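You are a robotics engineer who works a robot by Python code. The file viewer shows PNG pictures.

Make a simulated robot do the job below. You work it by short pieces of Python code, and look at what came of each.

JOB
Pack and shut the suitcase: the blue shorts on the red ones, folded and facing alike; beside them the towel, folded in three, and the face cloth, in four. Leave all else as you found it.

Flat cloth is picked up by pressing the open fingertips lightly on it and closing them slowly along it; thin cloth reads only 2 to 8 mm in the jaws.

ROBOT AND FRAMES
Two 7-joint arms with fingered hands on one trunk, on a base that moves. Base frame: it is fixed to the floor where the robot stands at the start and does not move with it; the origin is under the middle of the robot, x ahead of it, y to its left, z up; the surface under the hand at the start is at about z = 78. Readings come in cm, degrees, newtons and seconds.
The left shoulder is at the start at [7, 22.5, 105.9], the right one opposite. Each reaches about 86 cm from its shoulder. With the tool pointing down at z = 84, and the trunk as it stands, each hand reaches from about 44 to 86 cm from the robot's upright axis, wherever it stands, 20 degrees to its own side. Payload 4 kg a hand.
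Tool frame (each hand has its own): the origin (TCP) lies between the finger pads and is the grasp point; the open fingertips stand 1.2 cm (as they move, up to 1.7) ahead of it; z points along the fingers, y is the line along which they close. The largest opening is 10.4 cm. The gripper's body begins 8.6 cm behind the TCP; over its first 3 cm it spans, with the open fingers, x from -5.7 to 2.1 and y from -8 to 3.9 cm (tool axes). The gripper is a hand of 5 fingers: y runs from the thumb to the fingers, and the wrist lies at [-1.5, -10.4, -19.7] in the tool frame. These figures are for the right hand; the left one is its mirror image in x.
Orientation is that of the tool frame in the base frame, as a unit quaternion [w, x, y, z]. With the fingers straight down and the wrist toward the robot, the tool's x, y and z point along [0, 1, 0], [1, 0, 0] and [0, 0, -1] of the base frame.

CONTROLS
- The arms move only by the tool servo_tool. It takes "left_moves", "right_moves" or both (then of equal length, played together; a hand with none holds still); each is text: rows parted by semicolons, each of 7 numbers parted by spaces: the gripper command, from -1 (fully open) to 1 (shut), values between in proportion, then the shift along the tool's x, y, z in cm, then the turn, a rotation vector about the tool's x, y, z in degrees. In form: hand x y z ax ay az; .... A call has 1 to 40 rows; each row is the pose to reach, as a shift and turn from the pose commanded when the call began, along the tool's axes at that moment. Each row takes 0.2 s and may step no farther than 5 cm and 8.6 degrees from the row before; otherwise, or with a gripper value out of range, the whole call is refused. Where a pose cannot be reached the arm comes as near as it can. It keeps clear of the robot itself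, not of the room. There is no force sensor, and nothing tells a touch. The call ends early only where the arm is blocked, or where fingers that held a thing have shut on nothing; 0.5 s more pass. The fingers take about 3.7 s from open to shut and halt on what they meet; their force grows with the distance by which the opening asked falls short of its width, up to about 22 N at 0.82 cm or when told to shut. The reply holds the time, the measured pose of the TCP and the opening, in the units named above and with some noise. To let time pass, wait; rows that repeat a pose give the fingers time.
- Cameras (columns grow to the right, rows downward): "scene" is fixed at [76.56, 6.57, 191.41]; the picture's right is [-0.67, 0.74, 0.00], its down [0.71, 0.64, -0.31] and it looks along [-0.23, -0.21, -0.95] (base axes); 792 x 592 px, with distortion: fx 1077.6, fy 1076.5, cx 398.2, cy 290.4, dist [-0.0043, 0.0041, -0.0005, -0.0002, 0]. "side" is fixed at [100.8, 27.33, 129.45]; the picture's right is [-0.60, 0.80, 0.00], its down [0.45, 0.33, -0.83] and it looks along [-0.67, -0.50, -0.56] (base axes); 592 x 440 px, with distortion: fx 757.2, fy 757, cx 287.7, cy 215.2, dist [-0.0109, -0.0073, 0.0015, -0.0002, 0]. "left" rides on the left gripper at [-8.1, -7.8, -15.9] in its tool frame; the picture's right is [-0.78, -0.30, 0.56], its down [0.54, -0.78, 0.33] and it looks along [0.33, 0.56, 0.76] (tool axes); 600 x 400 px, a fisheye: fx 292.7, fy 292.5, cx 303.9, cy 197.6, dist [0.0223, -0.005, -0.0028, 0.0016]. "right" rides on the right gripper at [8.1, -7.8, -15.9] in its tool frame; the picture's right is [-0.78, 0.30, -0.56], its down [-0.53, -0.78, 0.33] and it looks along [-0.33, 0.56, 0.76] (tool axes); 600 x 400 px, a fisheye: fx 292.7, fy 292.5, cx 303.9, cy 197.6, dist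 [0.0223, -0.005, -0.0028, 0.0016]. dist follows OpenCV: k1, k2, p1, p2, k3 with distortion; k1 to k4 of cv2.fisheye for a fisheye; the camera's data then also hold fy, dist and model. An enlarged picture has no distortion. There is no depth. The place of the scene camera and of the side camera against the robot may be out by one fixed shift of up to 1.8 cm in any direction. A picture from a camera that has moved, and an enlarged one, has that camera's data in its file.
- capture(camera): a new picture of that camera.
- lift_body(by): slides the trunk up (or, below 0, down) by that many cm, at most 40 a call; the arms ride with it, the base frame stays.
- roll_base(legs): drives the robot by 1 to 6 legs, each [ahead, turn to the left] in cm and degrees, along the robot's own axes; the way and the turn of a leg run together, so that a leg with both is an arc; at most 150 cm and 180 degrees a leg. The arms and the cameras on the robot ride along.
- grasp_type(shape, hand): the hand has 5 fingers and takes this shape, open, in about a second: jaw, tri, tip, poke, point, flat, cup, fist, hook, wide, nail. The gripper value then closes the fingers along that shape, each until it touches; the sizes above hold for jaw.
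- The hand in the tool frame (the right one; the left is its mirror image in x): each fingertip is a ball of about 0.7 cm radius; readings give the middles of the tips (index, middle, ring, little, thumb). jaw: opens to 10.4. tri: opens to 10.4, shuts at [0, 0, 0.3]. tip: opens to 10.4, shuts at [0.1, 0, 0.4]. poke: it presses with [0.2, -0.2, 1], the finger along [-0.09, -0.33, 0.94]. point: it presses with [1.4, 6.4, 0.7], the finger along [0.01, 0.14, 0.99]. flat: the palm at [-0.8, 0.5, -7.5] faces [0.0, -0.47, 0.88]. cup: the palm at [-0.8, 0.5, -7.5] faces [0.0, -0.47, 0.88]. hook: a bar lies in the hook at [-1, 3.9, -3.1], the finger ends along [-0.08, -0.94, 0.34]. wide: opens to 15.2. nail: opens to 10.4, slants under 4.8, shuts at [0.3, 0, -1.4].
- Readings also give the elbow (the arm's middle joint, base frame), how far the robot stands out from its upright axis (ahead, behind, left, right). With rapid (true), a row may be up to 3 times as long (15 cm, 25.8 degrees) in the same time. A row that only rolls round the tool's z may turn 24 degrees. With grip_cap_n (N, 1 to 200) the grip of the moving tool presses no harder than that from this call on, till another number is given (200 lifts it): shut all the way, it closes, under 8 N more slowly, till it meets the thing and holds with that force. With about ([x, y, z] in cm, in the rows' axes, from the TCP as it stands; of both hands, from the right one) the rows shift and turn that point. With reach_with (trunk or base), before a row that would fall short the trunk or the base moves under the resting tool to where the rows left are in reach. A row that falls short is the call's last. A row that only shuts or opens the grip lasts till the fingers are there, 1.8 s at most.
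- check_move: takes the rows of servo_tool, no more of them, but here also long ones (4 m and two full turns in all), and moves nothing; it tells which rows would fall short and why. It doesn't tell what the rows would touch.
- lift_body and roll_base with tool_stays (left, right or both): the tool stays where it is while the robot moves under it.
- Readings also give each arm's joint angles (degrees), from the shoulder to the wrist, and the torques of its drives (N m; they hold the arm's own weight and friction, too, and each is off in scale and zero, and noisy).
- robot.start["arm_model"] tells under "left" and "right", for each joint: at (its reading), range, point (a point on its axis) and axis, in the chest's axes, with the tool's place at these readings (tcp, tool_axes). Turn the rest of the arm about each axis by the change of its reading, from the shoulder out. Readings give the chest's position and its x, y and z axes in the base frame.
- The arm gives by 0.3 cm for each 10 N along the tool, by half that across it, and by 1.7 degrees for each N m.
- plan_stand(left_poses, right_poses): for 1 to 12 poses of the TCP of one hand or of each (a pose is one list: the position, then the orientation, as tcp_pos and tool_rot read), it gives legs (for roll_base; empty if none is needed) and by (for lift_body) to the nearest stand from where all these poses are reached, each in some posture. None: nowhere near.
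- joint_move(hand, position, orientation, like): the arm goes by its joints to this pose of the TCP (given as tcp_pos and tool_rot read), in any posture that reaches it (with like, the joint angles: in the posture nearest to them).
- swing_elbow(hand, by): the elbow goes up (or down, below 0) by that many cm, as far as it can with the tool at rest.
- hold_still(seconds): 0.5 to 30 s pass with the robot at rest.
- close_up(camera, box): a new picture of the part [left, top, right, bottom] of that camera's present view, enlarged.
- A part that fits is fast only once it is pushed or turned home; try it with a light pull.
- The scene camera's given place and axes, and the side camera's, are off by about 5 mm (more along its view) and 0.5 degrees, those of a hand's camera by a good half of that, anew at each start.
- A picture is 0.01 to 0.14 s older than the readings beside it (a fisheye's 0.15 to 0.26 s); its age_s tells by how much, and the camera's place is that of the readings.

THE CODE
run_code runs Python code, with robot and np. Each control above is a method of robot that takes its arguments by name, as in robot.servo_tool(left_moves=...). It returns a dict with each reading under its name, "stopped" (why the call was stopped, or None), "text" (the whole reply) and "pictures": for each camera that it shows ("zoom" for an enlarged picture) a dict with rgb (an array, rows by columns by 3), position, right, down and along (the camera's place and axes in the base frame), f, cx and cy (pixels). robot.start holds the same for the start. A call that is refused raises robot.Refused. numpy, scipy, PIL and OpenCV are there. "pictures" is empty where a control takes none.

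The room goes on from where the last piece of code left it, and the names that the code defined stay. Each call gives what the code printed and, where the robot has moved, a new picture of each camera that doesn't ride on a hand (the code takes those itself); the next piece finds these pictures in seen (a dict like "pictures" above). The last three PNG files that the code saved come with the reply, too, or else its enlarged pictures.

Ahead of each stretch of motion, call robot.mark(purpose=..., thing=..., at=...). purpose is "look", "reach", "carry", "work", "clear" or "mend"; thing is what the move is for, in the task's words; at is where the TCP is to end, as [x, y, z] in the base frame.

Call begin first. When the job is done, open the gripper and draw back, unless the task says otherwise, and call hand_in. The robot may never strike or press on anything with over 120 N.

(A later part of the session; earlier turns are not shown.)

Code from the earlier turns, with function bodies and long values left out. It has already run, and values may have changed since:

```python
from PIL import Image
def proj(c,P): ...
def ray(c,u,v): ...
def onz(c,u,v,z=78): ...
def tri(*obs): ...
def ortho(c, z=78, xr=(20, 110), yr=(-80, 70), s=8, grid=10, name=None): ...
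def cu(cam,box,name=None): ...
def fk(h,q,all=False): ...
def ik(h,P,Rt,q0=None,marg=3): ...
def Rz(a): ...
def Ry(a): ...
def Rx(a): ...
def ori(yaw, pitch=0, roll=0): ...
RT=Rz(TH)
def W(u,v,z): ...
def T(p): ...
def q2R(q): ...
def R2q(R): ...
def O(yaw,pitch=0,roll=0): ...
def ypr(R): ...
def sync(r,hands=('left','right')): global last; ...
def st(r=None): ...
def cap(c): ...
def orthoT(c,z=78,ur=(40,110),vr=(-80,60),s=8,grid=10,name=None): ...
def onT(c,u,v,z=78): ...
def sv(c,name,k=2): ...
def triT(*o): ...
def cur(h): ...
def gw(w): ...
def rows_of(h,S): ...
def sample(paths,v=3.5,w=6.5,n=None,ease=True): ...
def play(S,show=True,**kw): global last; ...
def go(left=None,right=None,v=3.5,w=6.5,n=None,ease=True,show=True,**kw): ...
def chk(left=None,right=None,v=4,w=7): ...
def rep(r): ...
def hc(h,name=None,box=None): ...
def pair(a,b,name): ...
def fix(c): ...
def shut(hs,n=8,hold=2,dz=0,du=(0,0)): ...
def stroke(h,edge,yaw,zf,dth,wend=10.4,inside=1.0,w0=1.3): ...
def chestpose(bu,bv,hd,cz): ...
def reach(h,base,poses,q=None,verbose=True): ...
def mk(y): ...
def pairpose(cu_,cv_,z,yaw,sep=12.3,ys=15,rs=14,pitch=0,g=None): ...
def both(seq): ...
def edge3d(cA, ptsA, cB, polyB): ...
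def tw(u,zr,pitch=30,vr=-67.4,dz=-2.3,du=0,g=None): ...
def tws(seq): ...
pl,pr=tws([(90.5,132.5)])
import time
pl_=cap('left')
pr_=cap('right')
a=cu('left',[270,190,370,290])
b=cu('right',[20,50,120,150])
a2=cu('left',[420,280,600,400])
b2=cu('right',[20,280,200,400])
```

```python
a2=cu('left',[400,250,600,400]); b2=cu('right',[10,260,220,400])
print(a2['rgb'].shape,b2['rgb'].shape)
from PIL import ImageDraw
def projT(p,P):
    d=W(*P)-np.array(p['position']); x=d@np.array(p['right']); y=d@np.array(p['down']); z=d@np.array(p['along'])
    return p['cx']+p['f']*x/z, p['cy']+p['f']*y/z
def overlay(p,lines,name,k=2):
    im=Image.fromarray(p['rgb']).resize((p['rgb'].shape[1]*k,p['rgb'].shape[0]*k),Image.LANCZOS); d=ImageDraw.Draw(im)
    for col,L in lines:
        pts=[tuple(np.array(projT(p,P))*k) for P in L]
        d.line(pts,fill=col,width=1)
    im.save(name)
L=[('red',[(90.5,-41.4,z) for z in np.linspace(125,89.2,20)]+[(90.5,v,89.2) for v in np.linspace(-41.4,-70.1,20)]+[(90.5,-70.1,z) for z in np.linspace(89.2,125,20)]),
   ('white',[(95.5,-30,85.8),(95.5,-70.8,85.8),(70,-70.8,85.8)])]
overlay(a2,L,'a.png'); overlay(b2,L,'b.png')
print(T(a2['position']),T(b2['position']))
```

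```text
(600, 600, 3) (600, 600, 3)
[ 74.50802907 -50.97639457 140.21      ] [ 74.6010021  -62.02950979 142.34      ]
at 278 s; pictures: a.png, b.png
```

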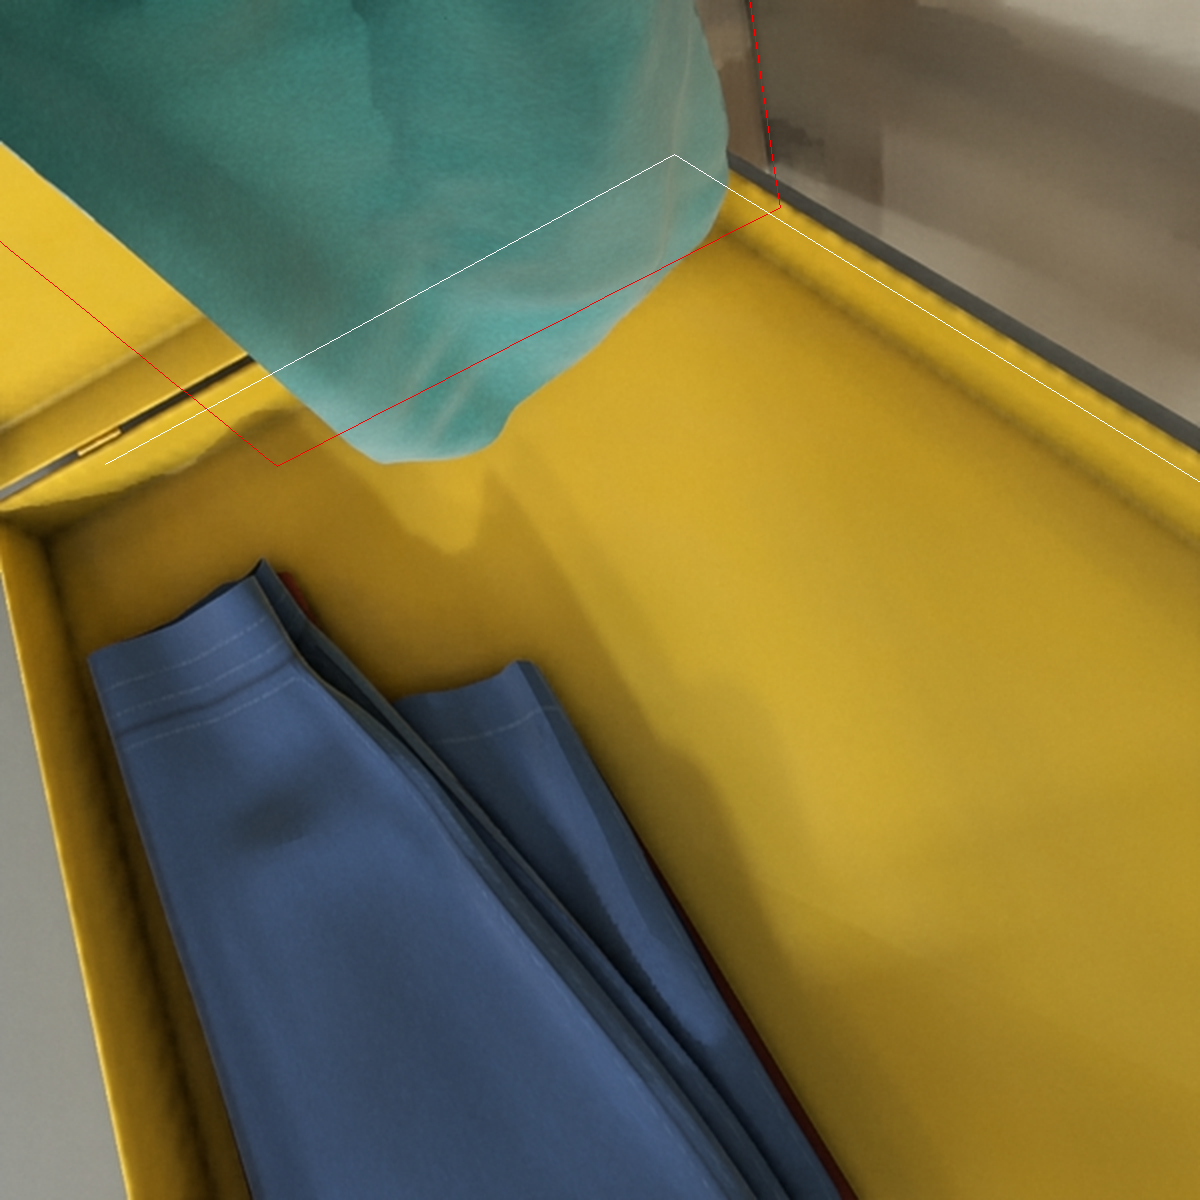

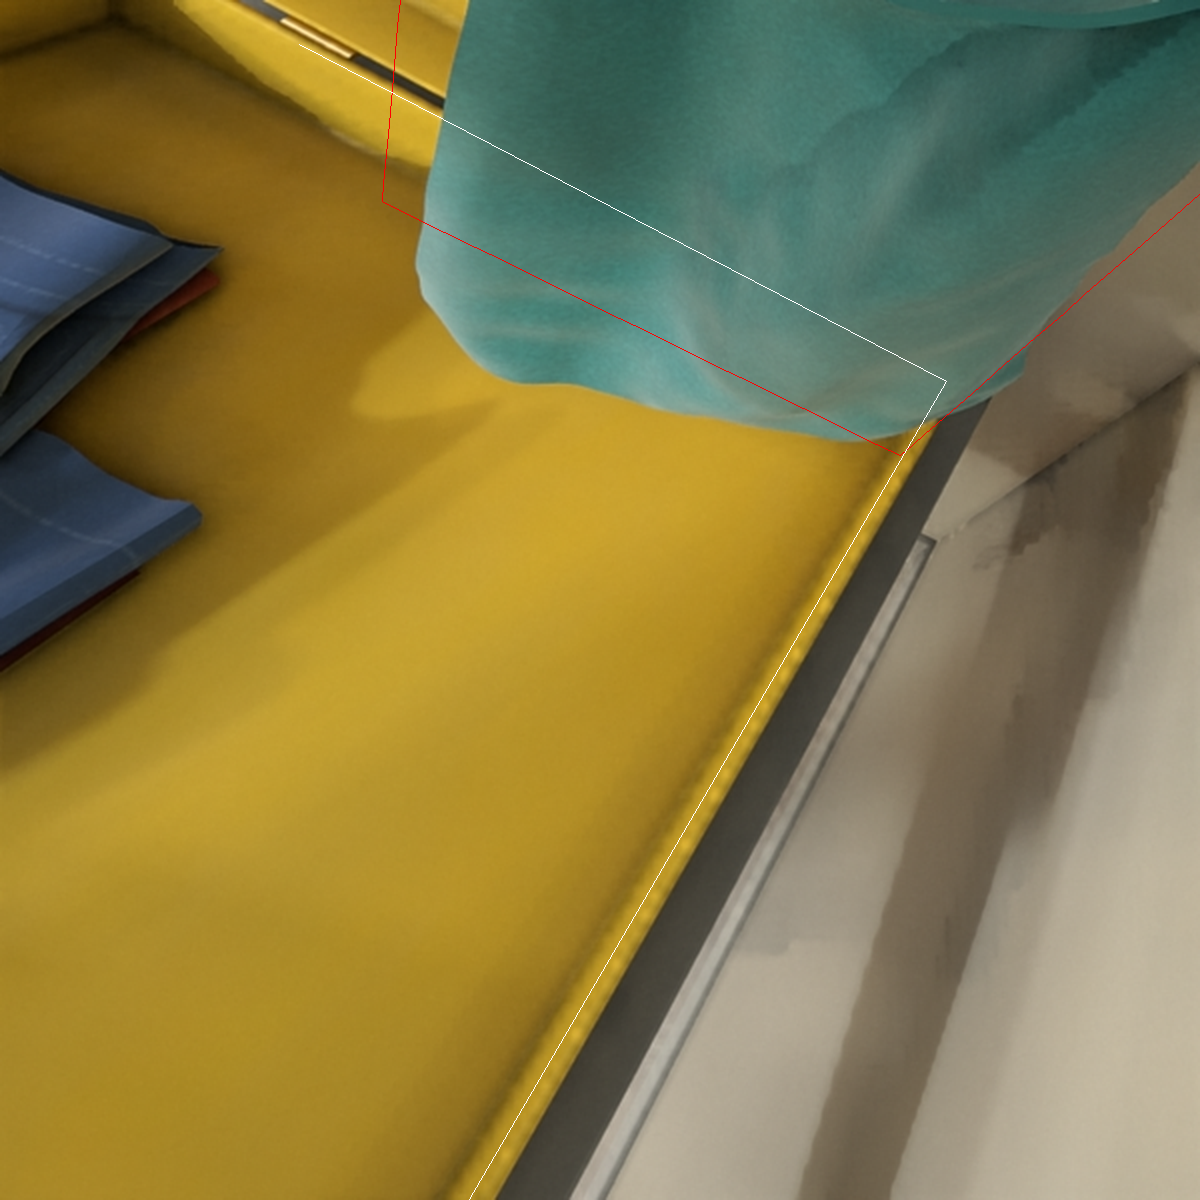

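```python
for A,B in [((385,463),(422,290)),((345,440),(417,265)),((728,150),(1025,375)),((725,110),(1028,350)),((497,443),(510,382)),((710,235),(900,437)),((612,330),(690,415))]:
    print(A,B,triT((a2,A[0]/2,A[1]/2),(b2,B[0]/2,B[1]/2)))
for z in (89.2,):
  print('L',[onT(a2,x/2,y/2,z).round(1) for x,y in [(385,463),(497,443),(612,330),(710,235),(728,150),(715,70)]])
  print('R',[onT(b2,x/2,y/2,z).round(1) for x,y in [(422,290),(510,382),(690,415),(850,441),(1025,375)]])
print('wall L',[onT(a2,x/2,y/2,85.8).round(1) for x,y in [(800,208),(1190,455),(180,397)]],'wall R',[onT(b2,x/2,y/2,85.8).round(1) for x,y in [(935,425),(495,1195),(400,85)]])
```

```text
(385, 463) (422, 290) (array([ 87.91, -46.9 ,  91.84]), array([0.11, 0.11]))
(345, 440) (417, 265) (array([ 88.65, -45.99,  92.66]), array([0.47, 0.47]))
(728, 150) (1025, 375) (array([ 99.85, -77.14,  76.25]), array([1.73, 1.73]))
(725, 110) (1028, 350) (array([ 96.36, -73.79,  88.84]), array([1.33, 1.33]))
(497, 443) (510, 382) (array([ 87.53, -51.98,  88.51]), array([0.31, 0.31]))
(710, 235) (900, 437) (array([ 95.64, -71.62,  74.34]), array([0.14, 0.14]))
(612, 330) (690, 415) (array([ 88.21, -59.61,  91.79]), array([0.38, 0.38]))
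L [array([ 88.8, -46.7,  89.2]), array([ 87.7, -51.9,  89.2]), array([ 89.4, -60. ,  89.2]), array([ 90.8, -67. ,  89.2]), array([ 93.3, -71.3,  89.2]), array([ 96.6, -75. ,  89.2])]
R [array([ 88.5, -46.1,  89.2]), array([ 87.1, -52.2,  89.2]), array([ 88.5, -59.6,  89.2]), array([ 90.2, -67.2,  89.2]), array([ 96.4, -74.6,  89.2])]
wall L [array([ 91.2, -71.9,  85.8]), array([ 80.9, -71.5,  85.8]), array([ 96.8, -37.1,  85.8])] wall R [array([ 93.4, -71.5,  85.8]), array([ 72.2, -71.5,  85.8]), array([ 95.9, -34.7,  85.8])]
at 278 s; pictures: none, as the robot has not moved
```

```python
import cv2
def tmask(p):
    hsv=cv2.cvtColor(p['rgb'],cv2.COLOR_RGB2HSV)
    m=((hsv[...,0]>55)&(hsv[...,0]<98)&(hsv[...,1]>25)&(hsv[...,2]>25)).astype(np.uint8)
    m=cv2.morphologyEx(m,cv2.MORPH_OPEN,np.ones((3,3)))
    n,l,s,_=cv2.connectedComponentsWithStats(m); m=(l==1+np.argmax(s[1:,4])).astype(np.uint8)
    return cv2.morphologyEx(m,cv2.MORPH_CLOSE,np.ones((5,5)))
def raysT(p,xy):
    xy=np.array(xy,float)
    if p.get('model')=='fisheye' or (p.get('dist') is not None and len(p['dist'])==4):
        K=np.array([[p['f'],0,p['cx']],[0,p.get('fy',p['f']),p['cy']],[0,0,1]])
        q=np.c_[(xy[:,0]-p['cx'])/K[0,0],(xy[:,1]-p['cy'])/K[1,1]]; td=np.linalg.norm(q,axis=1); t=td.copy(); k=p['dist']
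        for _ in range(8): t=td/(1+k[0]*t**2+k[1]*t**4+k[2]*t**6+k[3]*t**8)
        d=np.c_[q/td[:,None]*np.sin(t)[:,None],np.cos(t)]
    else:
        d=np.c_[(xy[:,0]-p['cx'])/p['f'],(xy[:,1]-p['cy'])/p['f'],np.ones(len(xy))]
    D=d@np.array([p['right'],p['down'],p['along']]); D=D@RT
    return D/np.linalg.norm(D,axis=1)[:,None]
def edges(pa,pb,mask=tmask,step=4):
    A=T(pa['position']);B=T(pb['position']); e=(A-B)/np.linalg.norm(A-B)
    x=np.array([1,0,0])-e*e[0]; x/=np.linalg.norm(x); y=np.cross(e,x); y*= -np.sign(y[2])
    C=[]
    for p in (pa,pb):
        c=max(cv2.findContours(mask(p),cv2.RETR_EXTERNAL,cv2.CHAIN_APPROX_NONE)[0],key=len)[:,0,:]
        D=raysT(p,c); C.append((np.degrees(np.arctan2(D@y,D@x)),D@e/np.hypot(D@x,D@y)))
    lo=max(C[0][0].min(),C[1][0].min()); hi=min(C[0][0].max(),C[1][0].max())
    for ph in np.arange(np.ceil(lo)+1,hi,step):
        o=[]
        for f in (np.max,np.min):
            t=[f(c[1][abs(c[0]-ph)<0.35]) if (abs(c[0]-ph)<0.35).any() else np.nan for c in C]
            r=np.linalg.norm(A-B)/(t[1]-t[0]); o.append((A+r*(t[0]*e+np.cos(np.radians(ph))*x+np.sin(np.radians(ph))*y)).round(1))
        print(ph,'L',o[0],'R',o[1])
print({k:v for k,v in pl_.items() if k!='rgb'})
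edges(pl_,pr_,step=2.5)
```

```text
{'position': array([ 65.93, -61.65, 140.21]), 'right': array([-0.2342, -0.7405, -0.6299]), 'down': array([-0.306 ,  0.6712, -0.6752]), 'along': array([ 0.9227,  0.0347, -0.3838]), 'f': 292.7, 'cx': 303.9, 'cy': 197.6, 'fy': 292.5, 'dist': array([ 0.0223, -0.005 , -0.0028,  0.0016]), 'model': 'fisheye', 'age_s': 0.192}
28.0 L [ 92.1 -44.7 129.4] R [ 80.1 -57.1 138.4]
30.5 L [ 92.  -43.7 128.3] R [ 88.7 -67.9 135. ]
33.0 L [ 90.3 -44.5 128.5] R [ 88.1 -66.7 134.3]
35.5 L [ 90.3 -44.6 127.5] R [ 87.7 -66.2 133.6]
38.0 L [ 90.2 -44.6 126.4] R [ 88.8 -67.1 132. ]
40.5 L [ 90.1 -44.7 125.4] R [ 90.7 -69.  129.7]
43.0 L [ 89.9 -44.8 124.3] R [ 91.2 -69.3 128.1]
45.5 L [ 89.9 -44.9 123. ] R [ 91.6 -69.5 126.2]
48.0 L [ 89.7 -45.  121.8] R [ 91.9 -69.5 124.3]
50.5 L [ 89.8 -45.  120. ] R [ 92.2 -69.6 122.1]
53.0 L [ 89.7 -45.2 118.5] R [ 92.4 -69.7 119.8]
55.5 L [ 89.5 -45.3 116.8] R [ 92.4 -69.5 117.5]
58.0 L [ 89.6 -45.4 114.4] R [ 92.8 -69.8 114.2]
60.5 L [ 89.6 -45.5 111.9] R [ 92.5 -69.6 111.6]
63.0 L [ 89.4 -45.6 109.2] R [ 93.1 -70.2 107. ]
65.5 L [ 89.4 -45.7 105.8] R [ 93.8 -70.8 101.2]
68.0 L [ 89.3 -45.9 101.6] R [ 95.1 -72.5  92.7]
70.5 L [ 89.9 -45.7  94.6] R [ 92.9 -70.   91.2]
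73.0 L [ 93.  -44.7  76.7] R [ 95.9 -67.9  72.1]
at 278 s; pictures: none, as the robot has not moved
```

```python
print('corner',triT((a,430,440),(b,300,412)),triT((a,448,412),(b,320,415)))
print('crest',triT((a,420,130),(b,372,320)))
print('left edge at crest',triT((a,185,450),(b,250,310)))
# top edge curve from both views (2x pixel coords)
Lc=np.array([(690,430),(740,440),(800,455),(870,455),(940,430),(1000,400),(1040,330),(1070,240),(1078,150),(1070,70),(1055,10)])/2
Rc=np.array([(140,195),(143,260),(147,350),(175,410),(210,470),(260,510),(330,533),(400,535),(470,522),(550,500),(630,478)])/2
from scipy.interpolate import interp1d
def dense(c,n=200):
    t=np.linspace(0,1,len(c)); return interp1d(t,c,axis=0,kind='cubic')(np.linspace(0,1,n))
A=T(pl_['position']);B=T(pr_['position'])
Da=raysT(pl_,dense(Lc,21)); Db=raysT(pr_,dense(Rc,400))
for d in Da:
    best=[]
    for j,e in enumerate(Db):
        M=np.c_[d,-e]; s=np.linalg.lstsq(M,B-A,rcond=None)[0]; P=A+s[0]*d; Q=B+s[1]*e
        best.append((np.linalg.norm(P-Q),j,P))
    loc=[x for i,x in enumerate(best) if x[0]<0.25 and (i==0 or x[0]<=best[i-1][0]) and (i==399 or x[0]<=best[i+1][0])]
    print([(x[1],x[2].round(1).tolist()) for x in loc])
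```

```text
corner (array([ 89.28, -46.99, 128.33]), array([0.15, 0.15])) (array([ 89.36, -47.34, 128.49]), array([0.11, 0.11]))
crest (array([ 87.82, -49.35, 132.6 ]), array([0.03, 0.03]))
left edge at crest (array([ 90.11, -44.61, 129.45]), array([0.29, 0.29]))
[(0, [88.1, -49.4, 132.2])]
[(17, [88.1, -49.8, 131.6]), (395, [48.6, -53.2, 156.6])]
[(30, [87.9, -50.2, 131.0]), (378, [43.7, -52.6, 161.3])]
[(42, [87.7, -50.7, 130.3]), (359, [34.8, -51.7, 169.8])]
[(55, [87.5, -51.3, 129.6]), (340, [16.0, -49.4, 187.8])]
[(67, [87.1, -52.0, 129.1]), (321, [-54.8, -40.0, 254.3])]
[(81, [86.6, -52.9, 128.8]), (301, [368.3, -97.2, -137.1])]
[(99, [86.3, -53.8, 128.5]), (283, [138.2, -66.5, 77.2])]
[(121, [86.2, -54.9, 128.2]), (266, [109.2, -62.7, 104.5])]
[(140, [86.0, -55.9, 127.9]), (246, [97.4, -60.8, 115.7])]
[(152, [85.5, -56.7, 128.2]), (230, [91.6, -59.9, 121.5])]
[(149, [84.5, -57.1, 129.6]), (234, [89.9, -60.4, 123.8])]
[(137, [83.4, -57.2, 131.3]), (249, [89.3, -61.4, 125.3])]
[(122, [82.4, -57.3, 132.8]), (265, [88.6, -62.2, 127.0])]
[(100, [81.5, -57.2, 134.2]), (282, [87.9, -62.9, 128.6])]
[(80, [80.9, -57.2, 135.2]), (303, [87.7, -63.7, 130.0])]
[(66, [80.6, -57.2, 136.0]), (323, [87.6, -64.3, 131.3])]
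[(53, [80.4, -57.2, 136.7]), (343, [87.6, -64.9, 132.4])]
[(40, [80.2, -57.2, 137.3]), (363, [87.8, -65.6, 133.4])]
[(27, [80.0, -57.2, 137.8]), (382, [88.1, -66.3, 134.3])]
[(12, [79.9, -57.1, 138.2]), (399, [88.5, -66.9, 135.0])]
at 278 s; pictures: none, as the robot has not moved
```

```python
robot.mark(purpose='carry',thing='towel',at=W(90.8,-66.8,130.5).round(1).tolist())
r=go([(92.0,-42.6,129.7,-10,30,0)],[(90.8,-66.8,130.5,10,30,0)],v=1.2)
time.sleep(0.8)
pl_=cap('left'); pr_=cap('right')
sv(pl_,'a.png'); sv(pr_,'b.png')
edges(pl_,pr_,step=2.5)
```

```text
t 279.8 stopped None | base [ 26.9 -20.2] hd -14.6 chest z 137.74
  left [ 91.93 -42.68 129.67] [-10.2  30.   -0.2] w 0.06 err [-0.07 -0.08 -0.03] q [93.3, 5.9, -87.6, 81.0, 26.7, -81.5, 83.0] elb [ 71.  -7. 140.]
  right [ 90.79 -66.88 130.52] [ 9.9 30.   0. ] w 0.06 err [-0.01 -0.08  0.02] q [63.9, 43.5, -34.3, 76.5, 69.7, -52.4, -9.5] elb [ 45. -70. 128.]
27.0 L [ 91.8 -67.1 131.8] R [ 88.5 -67.  133.5]
29.5 L [ 93.4 -42.3 129.8] R [ 89.4 -67.6 132.2]
32.0 L [ 92.6 -42.1 129.3] R [ 88.3 -65.7 132. ]
34.5 L [ 92.  -41.4 128.7] R [ 88.5 -65.4 131. ]
37.0 L [ 91.7 -41.6 128. ] R [ 90.8 -68.2 128.4]
39.5 L [ 91.7 -41.7 126.9] R [ 91.2 -68.4 126.9]
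42.0 L [ 91.7 -41.7 125.7] R [ 91.5 -68.5 125.3]
44.5 L [ 91.6 -41.7 124.6] R [ 91.9 -68.6 123.5]
47.0 L [ 91.6 -41.8 123.2] R [ 92.  -68.5 121.9]
49.5 L [ 91.4 -41.9 122. ] R [ 92.1 -68.5 120. ]
52.0 L [ 91.6 -41.9 120.2] R [ 92.2 -68.5 117.9]
54.5 L [ 91.2 -42.1 118.9] R [ 92.4 -68.5 115.5]
57.0 L [ 91.1 -42.2 117. ] R [ 92.6 -68.4 112.8]
59.5 L [ 91.  -42.3 114.9] R [ 93.  -68.7 109.3]
62.0 L [ 91.  -42.4 112.4] R [ 93.  -68.6 105.8]
64.5 L [ 90.9 -42.4 109.4] R [ 93.4 -69.  101.1]
67.0 L [ 90.5 -42.6 106.7] R [ 93.9 -69.7  95. ]
69.5 L [ 90.3 -42.6 102.7] R [ 94.  -69.7  88.5]
72.0 L [ 90.  -42.9  98.1] R [ 93.  -65.7  84.5]
74.5 L [ 88.4 -45.   96.3] R [ 97.8 -50.5  61.7]
at 281 s; pictures: scene, side, a.png, b.png
```

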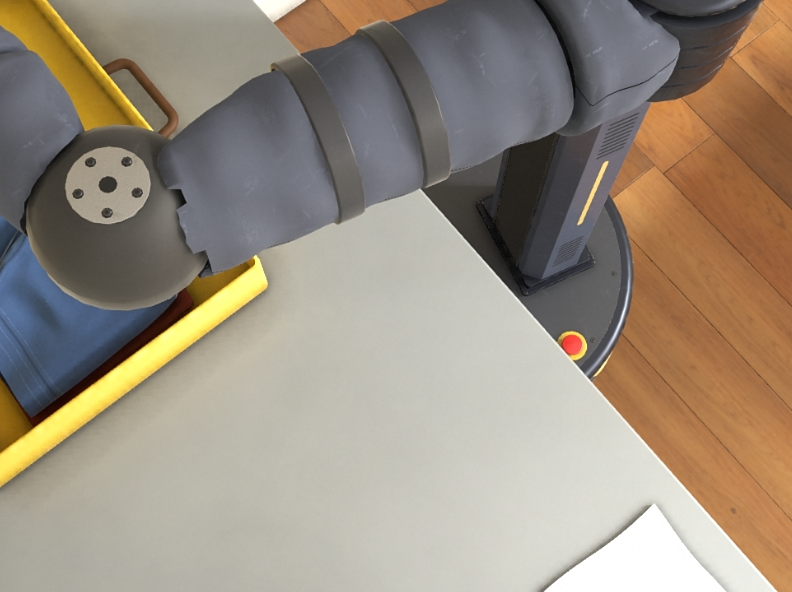

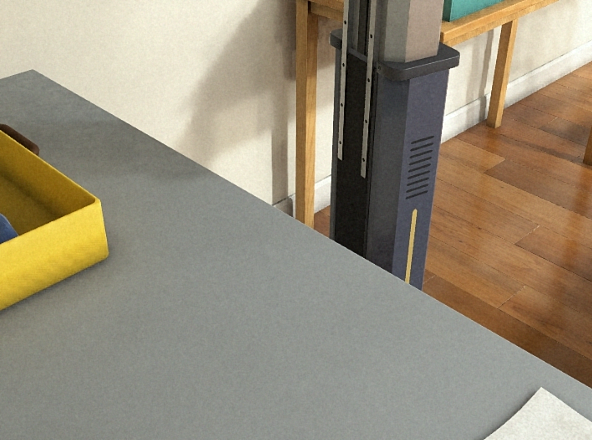

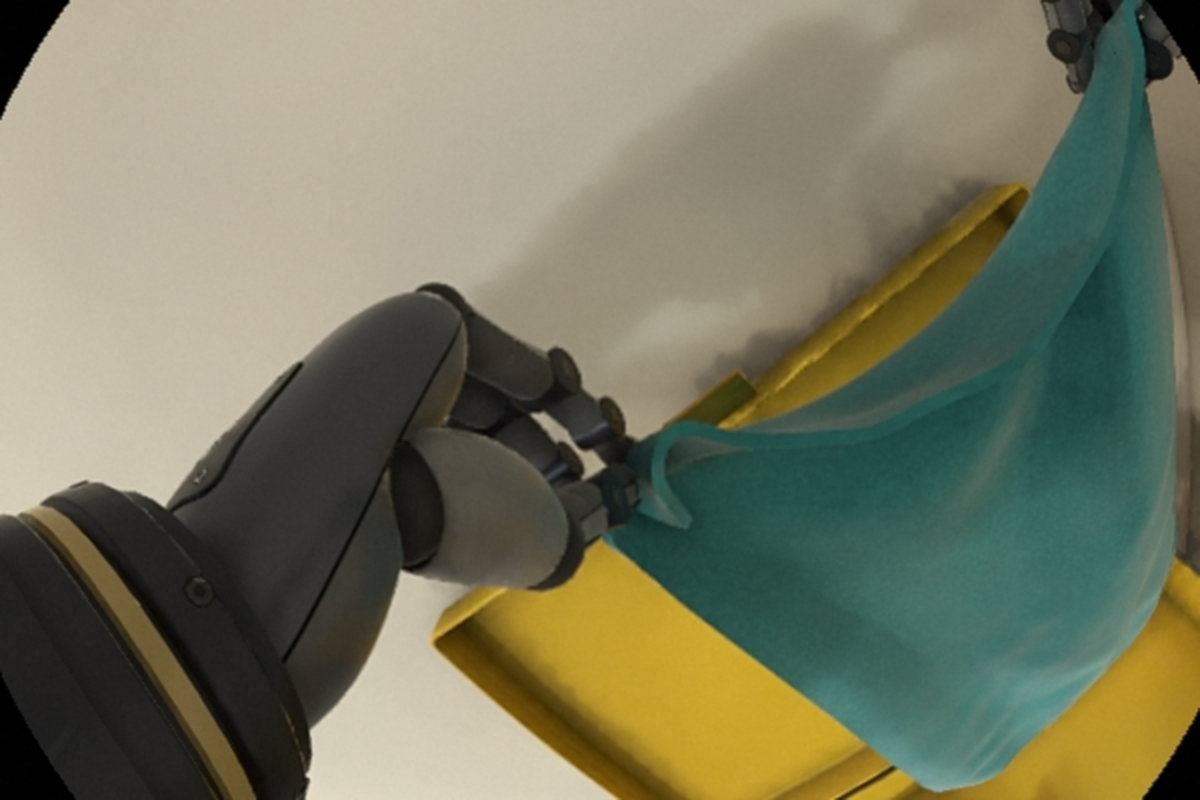

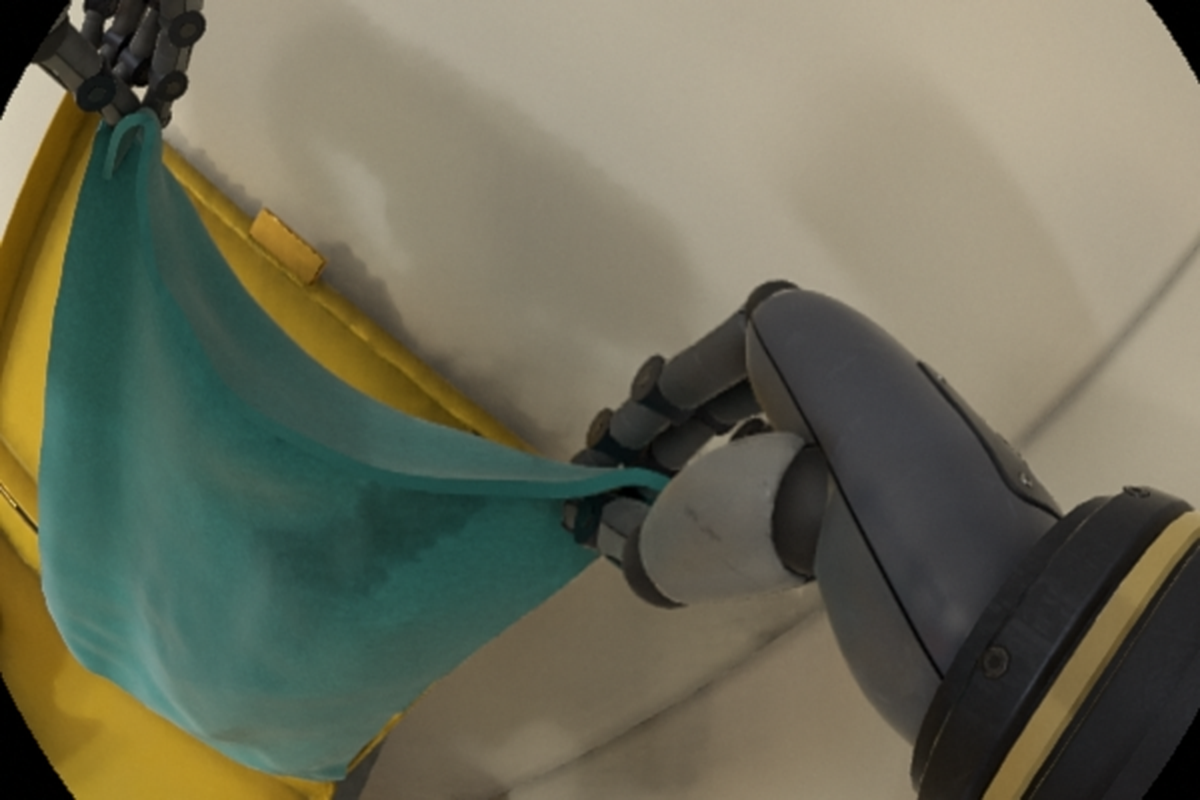

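```python
PL=[(93.8,-42.3,122.2,-10,30,0),(78,-42.3,106,-10,30,0),(93,-42.3,91.5,-10,30,0),(83,-42.3,84,-10,30,0)]
PR=[(90.3,-66.6,122.5,10,30,0),(76,-66.6,106.5,10,30,0),(92,-66.6,92,10,30,0),(84.5,-66.6,87.3,10,35,0)]
for cz in (131.5,):
    print(cz); print(reach('left',(26.9,-20.2,-14.6,cz),PL)); print(reach('right',(26.9,-20.2,-14.6,cz),PR))
robot.mark(purpose='carry',thing='towel',at=W(90.3,-66.6,123.0).round(1).tolist())
r=robot.lift_body(by=-6); sync(r); st(r)
r=go([(93.8,-42.3,122.6,-10,30,0)],[(90.2,-66.5,123.0,10,30,0)],v=0.9)
time.sleep(0.8)
pl_=cap('left'); pr_=cap('right')
a2=cu('left',[400,250,600,400]); b2=cu('right',[10,260,220,400])
pair(a2,b2,'a.png')
edges(pl_,pr_,step=2.5)
```

```text
131.5
   [ 93.8 -42.3 122.2 -10.   30.    0. ] e 0.0 [ 92.   7. -88.  79.  26. -79.  83.] elb [ 72.  -7. 133.]
   [ 78.  -42.3 106.  -10.   30.    0. ] e 0.0 [  77.    2. -101.   99.   10.  -99.  104.] elb [ 70.  -9. 123.]
   [ 93.  -42.3  91.5 -10.   30.    0. ] e 0.0 [  66.   -3. -108.   55.    2.  -62.  109.] elb [ 67. -11. 118.]
   [ 83.  -42.3  84.  -10.   30.    0. ] e 0.0 [  56.   -5. -113.   60.   -6.  -72.  118.] elb [ 64. -11. 113.]
0.0005114369359885734
   [ 90.3 -66.6 122.5  10.   30.    0. ] e 0.0 [ 61.  44. -34.  79.  69. -51.  -9.] elb [ 44. -71. 121.]
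   [ 76.  -66.6 106.5  10.   30.    0. ] e 0.0 [ 21.  67. -28. 104.  70. -23.  -2.] elb [ 27. -74. 119.]
   [ 92.  -66.6  92.   10.   30.    0. ] e 0.0 [ 41.  27. -29.  48.  94. -27. -62.] elb [ 44. -63. 110.]
   [ 84.5 -66.6  87.3  10.   35.    0. ] e 0.0 [ 23.  28. -15.  59. 105. -27. -79.] elb [ 37. -62. 105.]
0.0024969231444639884
t 283.2 stopped None | base [ 26.9 -20.2] hd -14.6 chest z 131.79
  left [ 91.95 -42.67 123.76] [-10.2  30.   -0.2] w 0.06 err [0. 0. 0.] q [94.1, 5.9, -88.6, 80.9, 27.5, -81.1, 83.7] elb [ 71.  -7. 134.]
  right [ 90.77 -66.89 124.58] [ 9.9 30.2  0. ] w 0.06 err [0. 0. 0.] q [64.3, 43.9, -35.1, 76.5, 70.1, -51.9, -9.4] elb [ 45. -71. 123.]
t 284.5 stopped None | base [ 26.9 -20.2] hd -14.6 chest z 131.79
  left [ 93.84 -42.28 122.52] [-9.9 30.1  0.4] w 0.06 err [ 0.04  0.02 -0.08] q [92.8, 5.9, -89.2, 77.8, 26.3, -78.4, 82.9] elb [ 71.  -7. 133.]
  right [ 90.16 -66.49 122.9 ] [ 9.9 30.2  0. ] w 0.06 err [-0.04  0.01 -0.1 ] q [61.3, 45.0, -34.9, 79.2, 69.4, -50.3, -8.1] elb [ 44. -71. 122.]
27.0 L [ 90.5 -65.5 124.4] R [ 90.5 -67.8 124.1]
29.5 L [ 90.8 -64.9 123.4] R [ 88.8 -65.5 124.4]
32.0 L [ 95.2 -42.1 122.8] R [ 88.9 -66.  123.4]
34.5 L [ 94.8 -41.7 122.2] R [ 90.4 -67.7 121.2]
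37.0 L [ 95.  -40.6 121.2] R [ 91.  -68.1 119.5]
39.5 L [ 93.8 -41.1 121.1] R [ 91.5 -68.3 117.8]
42.0 L [ 93.6 -41.2 120.2] R [ 91.9 -68.4 116. ]
44.5 L [ 93.6 -41.2 119.1] R [ 92.3 -68.4 114.2]
47.0 L [ 93.9 -41.1 117.6] R [ 92.6 -68.5 112.2]
49.5 L [ 94.  -41.1 116.2] R [ 92.8 -68.5 110. ]
52.0 L [ 93.7 -41.3 115. ] R [ 93.2 -68.6 107.4]
54.5 L [ 93.7 -41.3 113.3] R [ 93.5 -68.9 104.4]
57.0 L [ 93.6 -41.5 111.7] R [ 93.8 -69.1 101.2]
59.5 L [ 93.6 -41.5 109.5] R [ 94.  -69.4  97.5]
62.0 L [ 93.4 -41.7 107.4] R [ 94.3 -69.9  93. ]
64.5 L [ 93.4 -41.8 104.6] R [ 94.3 -70.2  88.2]
67.0 L [ 93.1 -41.9 101.7] R [ 94.5 -70.9  81.9]
69.5 L [ 93.  -41.9  98. ] R [ 95.5 -70.4  72.9]
72.0 L [ 92.8 -41.9  93.6] R [ 95.1 -63.9  70.2]
74.5 L [ 92.5 -41.8  88.2] R [ 94.5 -55.6  69.1]
77.0 L [ 89.5 -43.9  89.4] R [ 92.2 -48.4  73.9]
at 286 s; pictures: scene, side, a.png
```

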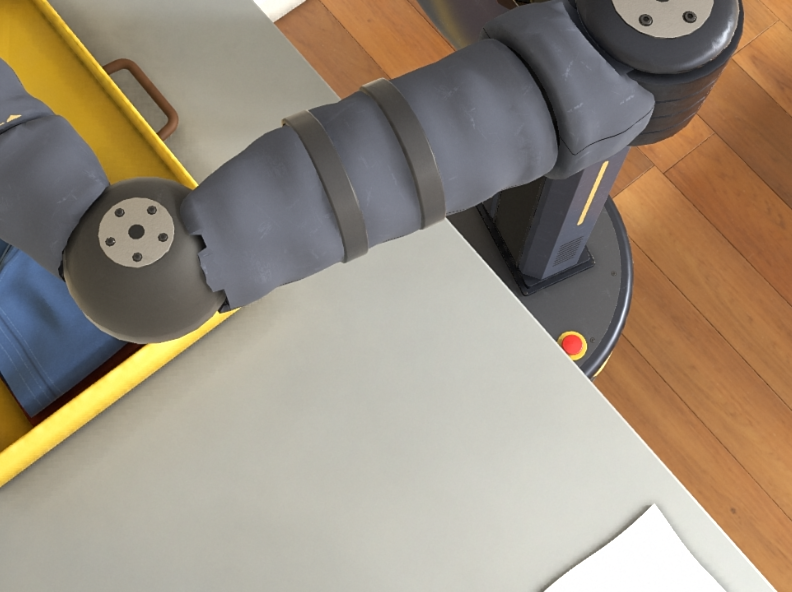

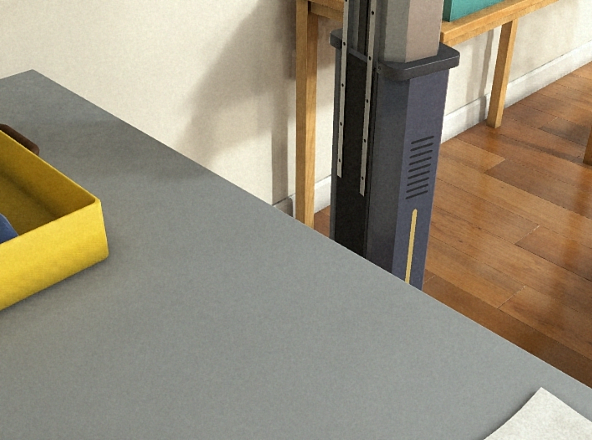

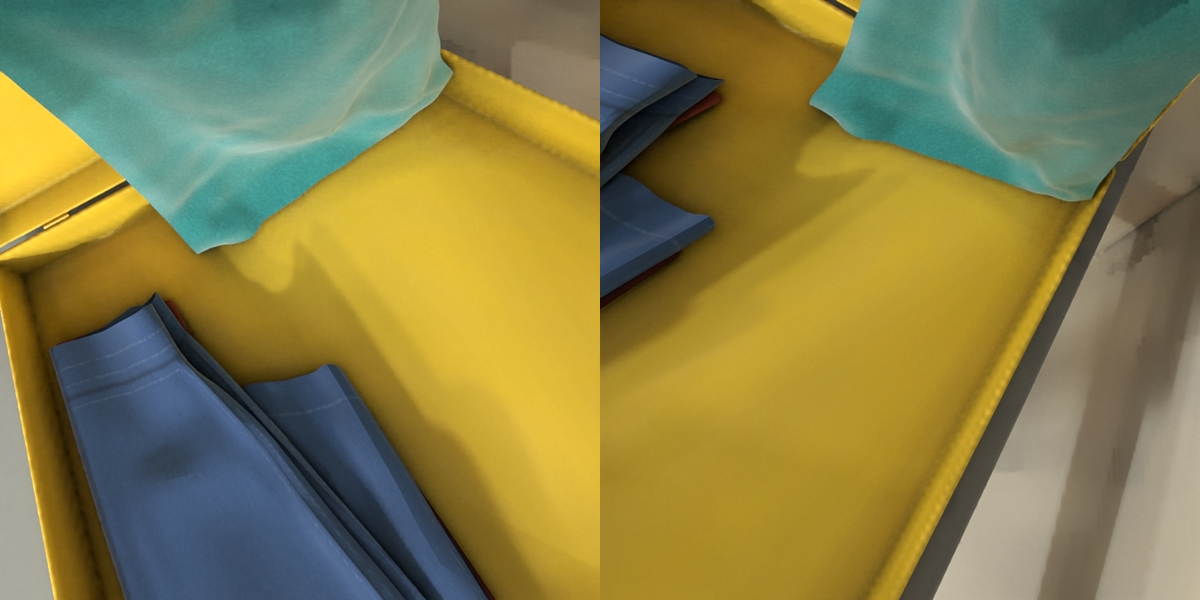

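```python
print('BL',triT((a2,199,252),(b2,210,102)))
print('BR',triT((a2,453,72),(b2,508,180)),triT((a2,437,98),(b2,493,201)))
print('kink',triT((a2,246,241),(b2,250,135)))
print('L',[onT(a2,x,y,78.8).round(1) for x,y in [(199,252),(246,241),(268,217),(330,176),(400,128),(437,98),(453,72)]])
print('R',[onT(b2,x,y,78.8).round(1) for x,y in [(210,102),(250,135),(285,143),(350,163),(440,195),(493,201),(508,180)]])
a3=cu('left',[440,300,560,400]); b3=cu('right',[70,300,190,400]); 
sv(a3,'a.png'); sv(b3,'b.png')
```

```text
BL (array([ 90.37, -42.37,  81.87]), array([0.36, 0.36]))
BR (array([ 94.05, -71.39,  84.01]), array([0.65, 0.65])) (array([ 96.61, -73.68,  71.34]), array([0.41, 0.41]))
kink (array([ 90.12, -46.8 ,  80.15]), array([0.39, 0.39]))
L [array([ 91.5, -42.1,  78.8]), array([ 90.8, -46.8,  78.8]), array([ 91.7, -50.2,  78.8]), array([ 92.4, -57.6,  78.8]), array([ 93.2, -65.8,  78.8]), array([ 94. , -70.4,  78.8]), array([ 95.1, -73.5,  78.8])]
R [array([ 91. , -41.2,  78.8]), array([ 90.1, -46.4,  78.8]), array([ 90.7, -49.3,  78.8]), array([ 91.5, -55.7,  78.8]), array([ 92.5, -66.1,  78.8]), array([ 94.3, -72.3,  78.8]), array([ 96.9, -72.8,  78.8])]
at 286 s; pictures: a.png, b.png
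```

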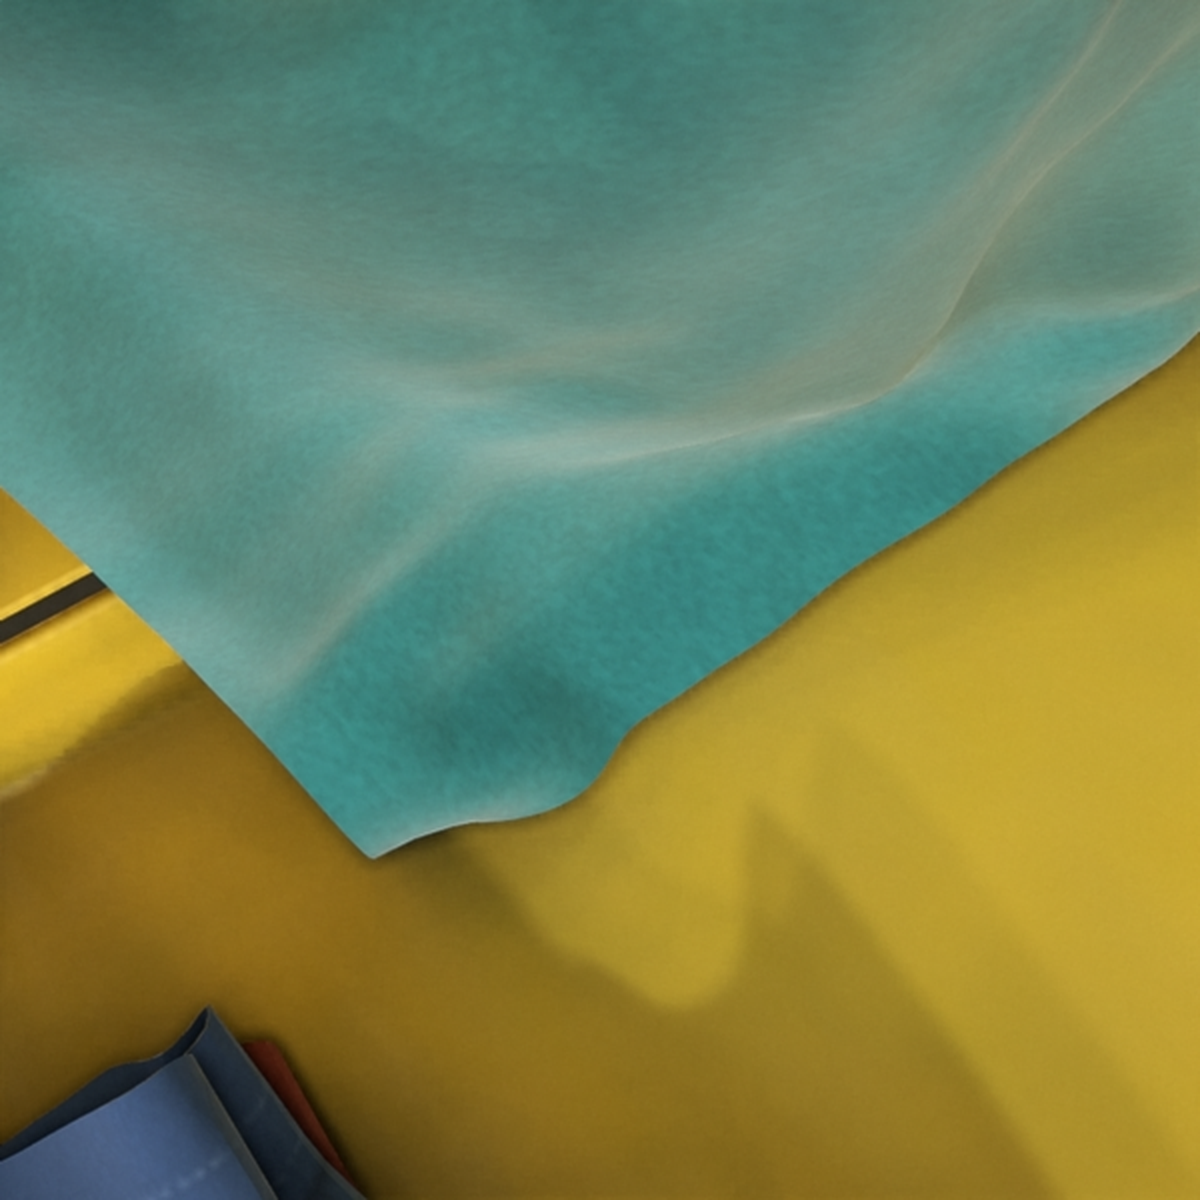

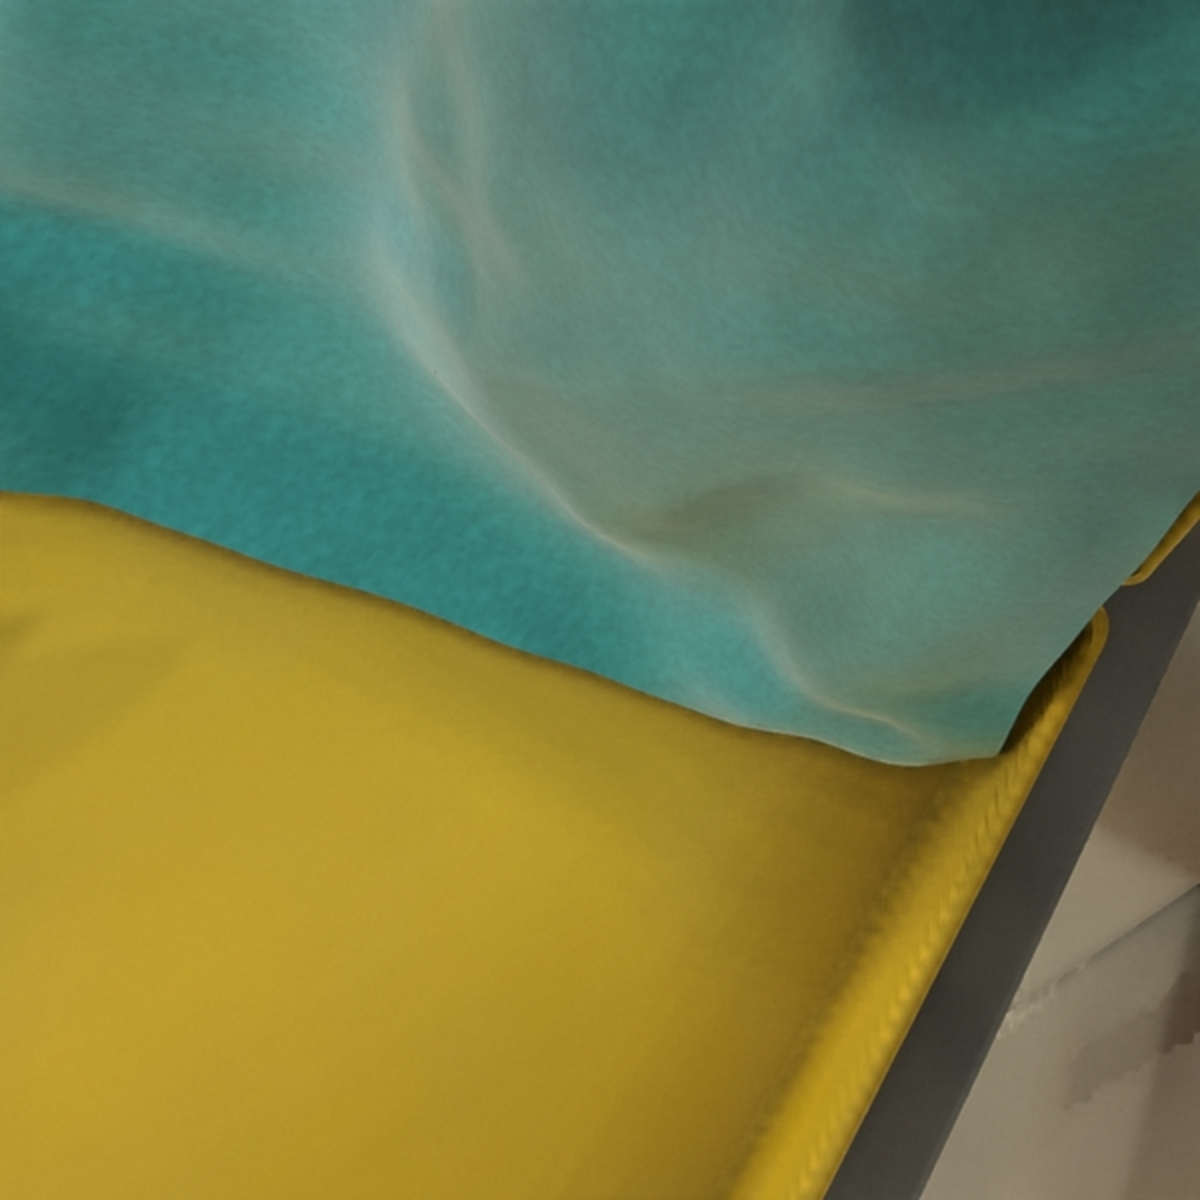

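```python
robot.mark(purpose='carry',thing='towel',at=W(90.0,-65.9,125.6).round(1).tolist())
r=go([(94.2,-41.6,125.4,-10,30,0)],[(90.0,-65.9,125.6,10,30,0)],v=1.2)
time.sleep(0.8)
pl_=cap('left'); pr_=cap('right')
a2=cu('left',[430,280,570,400]); b2=cu('right',[40,280,200,400])
sv(a2,'a.png'); sv(b2,'b.png')
edges(pl_,pr_,step=5)
```

```text
t 287.0 stopped None | base [ 26.9 -20.2] hd -14.6 chest z 131.79
  left [ 94.23 -41.58 125.33] [-9.9 30.1  0.4] w 0.06 err [ 0.03  0.02 -0.07] q [94.8, 6.8, -87.0, 77.8, 28.3, -78.9, 80.0] elb [ 71.  -6. 135.]
  right [ 89.97 -65.89 125.54] [ 9.9 30.   0. ] w 0.06 err [-0.03  0.01 -0.06] q [64.2, 44.7, -34.9, 80.0, 68.7, -53.3, -6.1] elb [ 44. -71. 123.]
27.0 L [ 89.8 -64.3 127.3] R [ 91.1 -67.7 126.2]
32.0 L [ 96.1 -41.4 125.5] R [ 90.1 -66.1 124.9]
37.0 L [ 94.8 -40.9 124.6] R [ 92.1 -68.1 120.9]
42.0 L [ 93.9 -40.5 123.5] R [ 92.9 -68.3 117.3]
47.0 L [ 94.  -40.5 121.2] R [ 93.4 -68.2 113.4]
52.0 L [ 94.1 -40.5 118.5] R [ 93.9 -68.3 108.5]
57.0 L [ 93.8 -40.7 115.4] R [ 94.2 -68.3 102.7]
62.0 L [ 93.3 -41.1 111.7] R [ 94.1 -68.5  95.4]
67.0 L [ 93.2 -41.2 106.1] R [ 94.1 -69.4  84.9]
72.0 L [ 92.5 -41.4  99.2] R [ 92.2 -63.   80.8]
at 289 s; pictures: scene, side, a.png, b.png
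```

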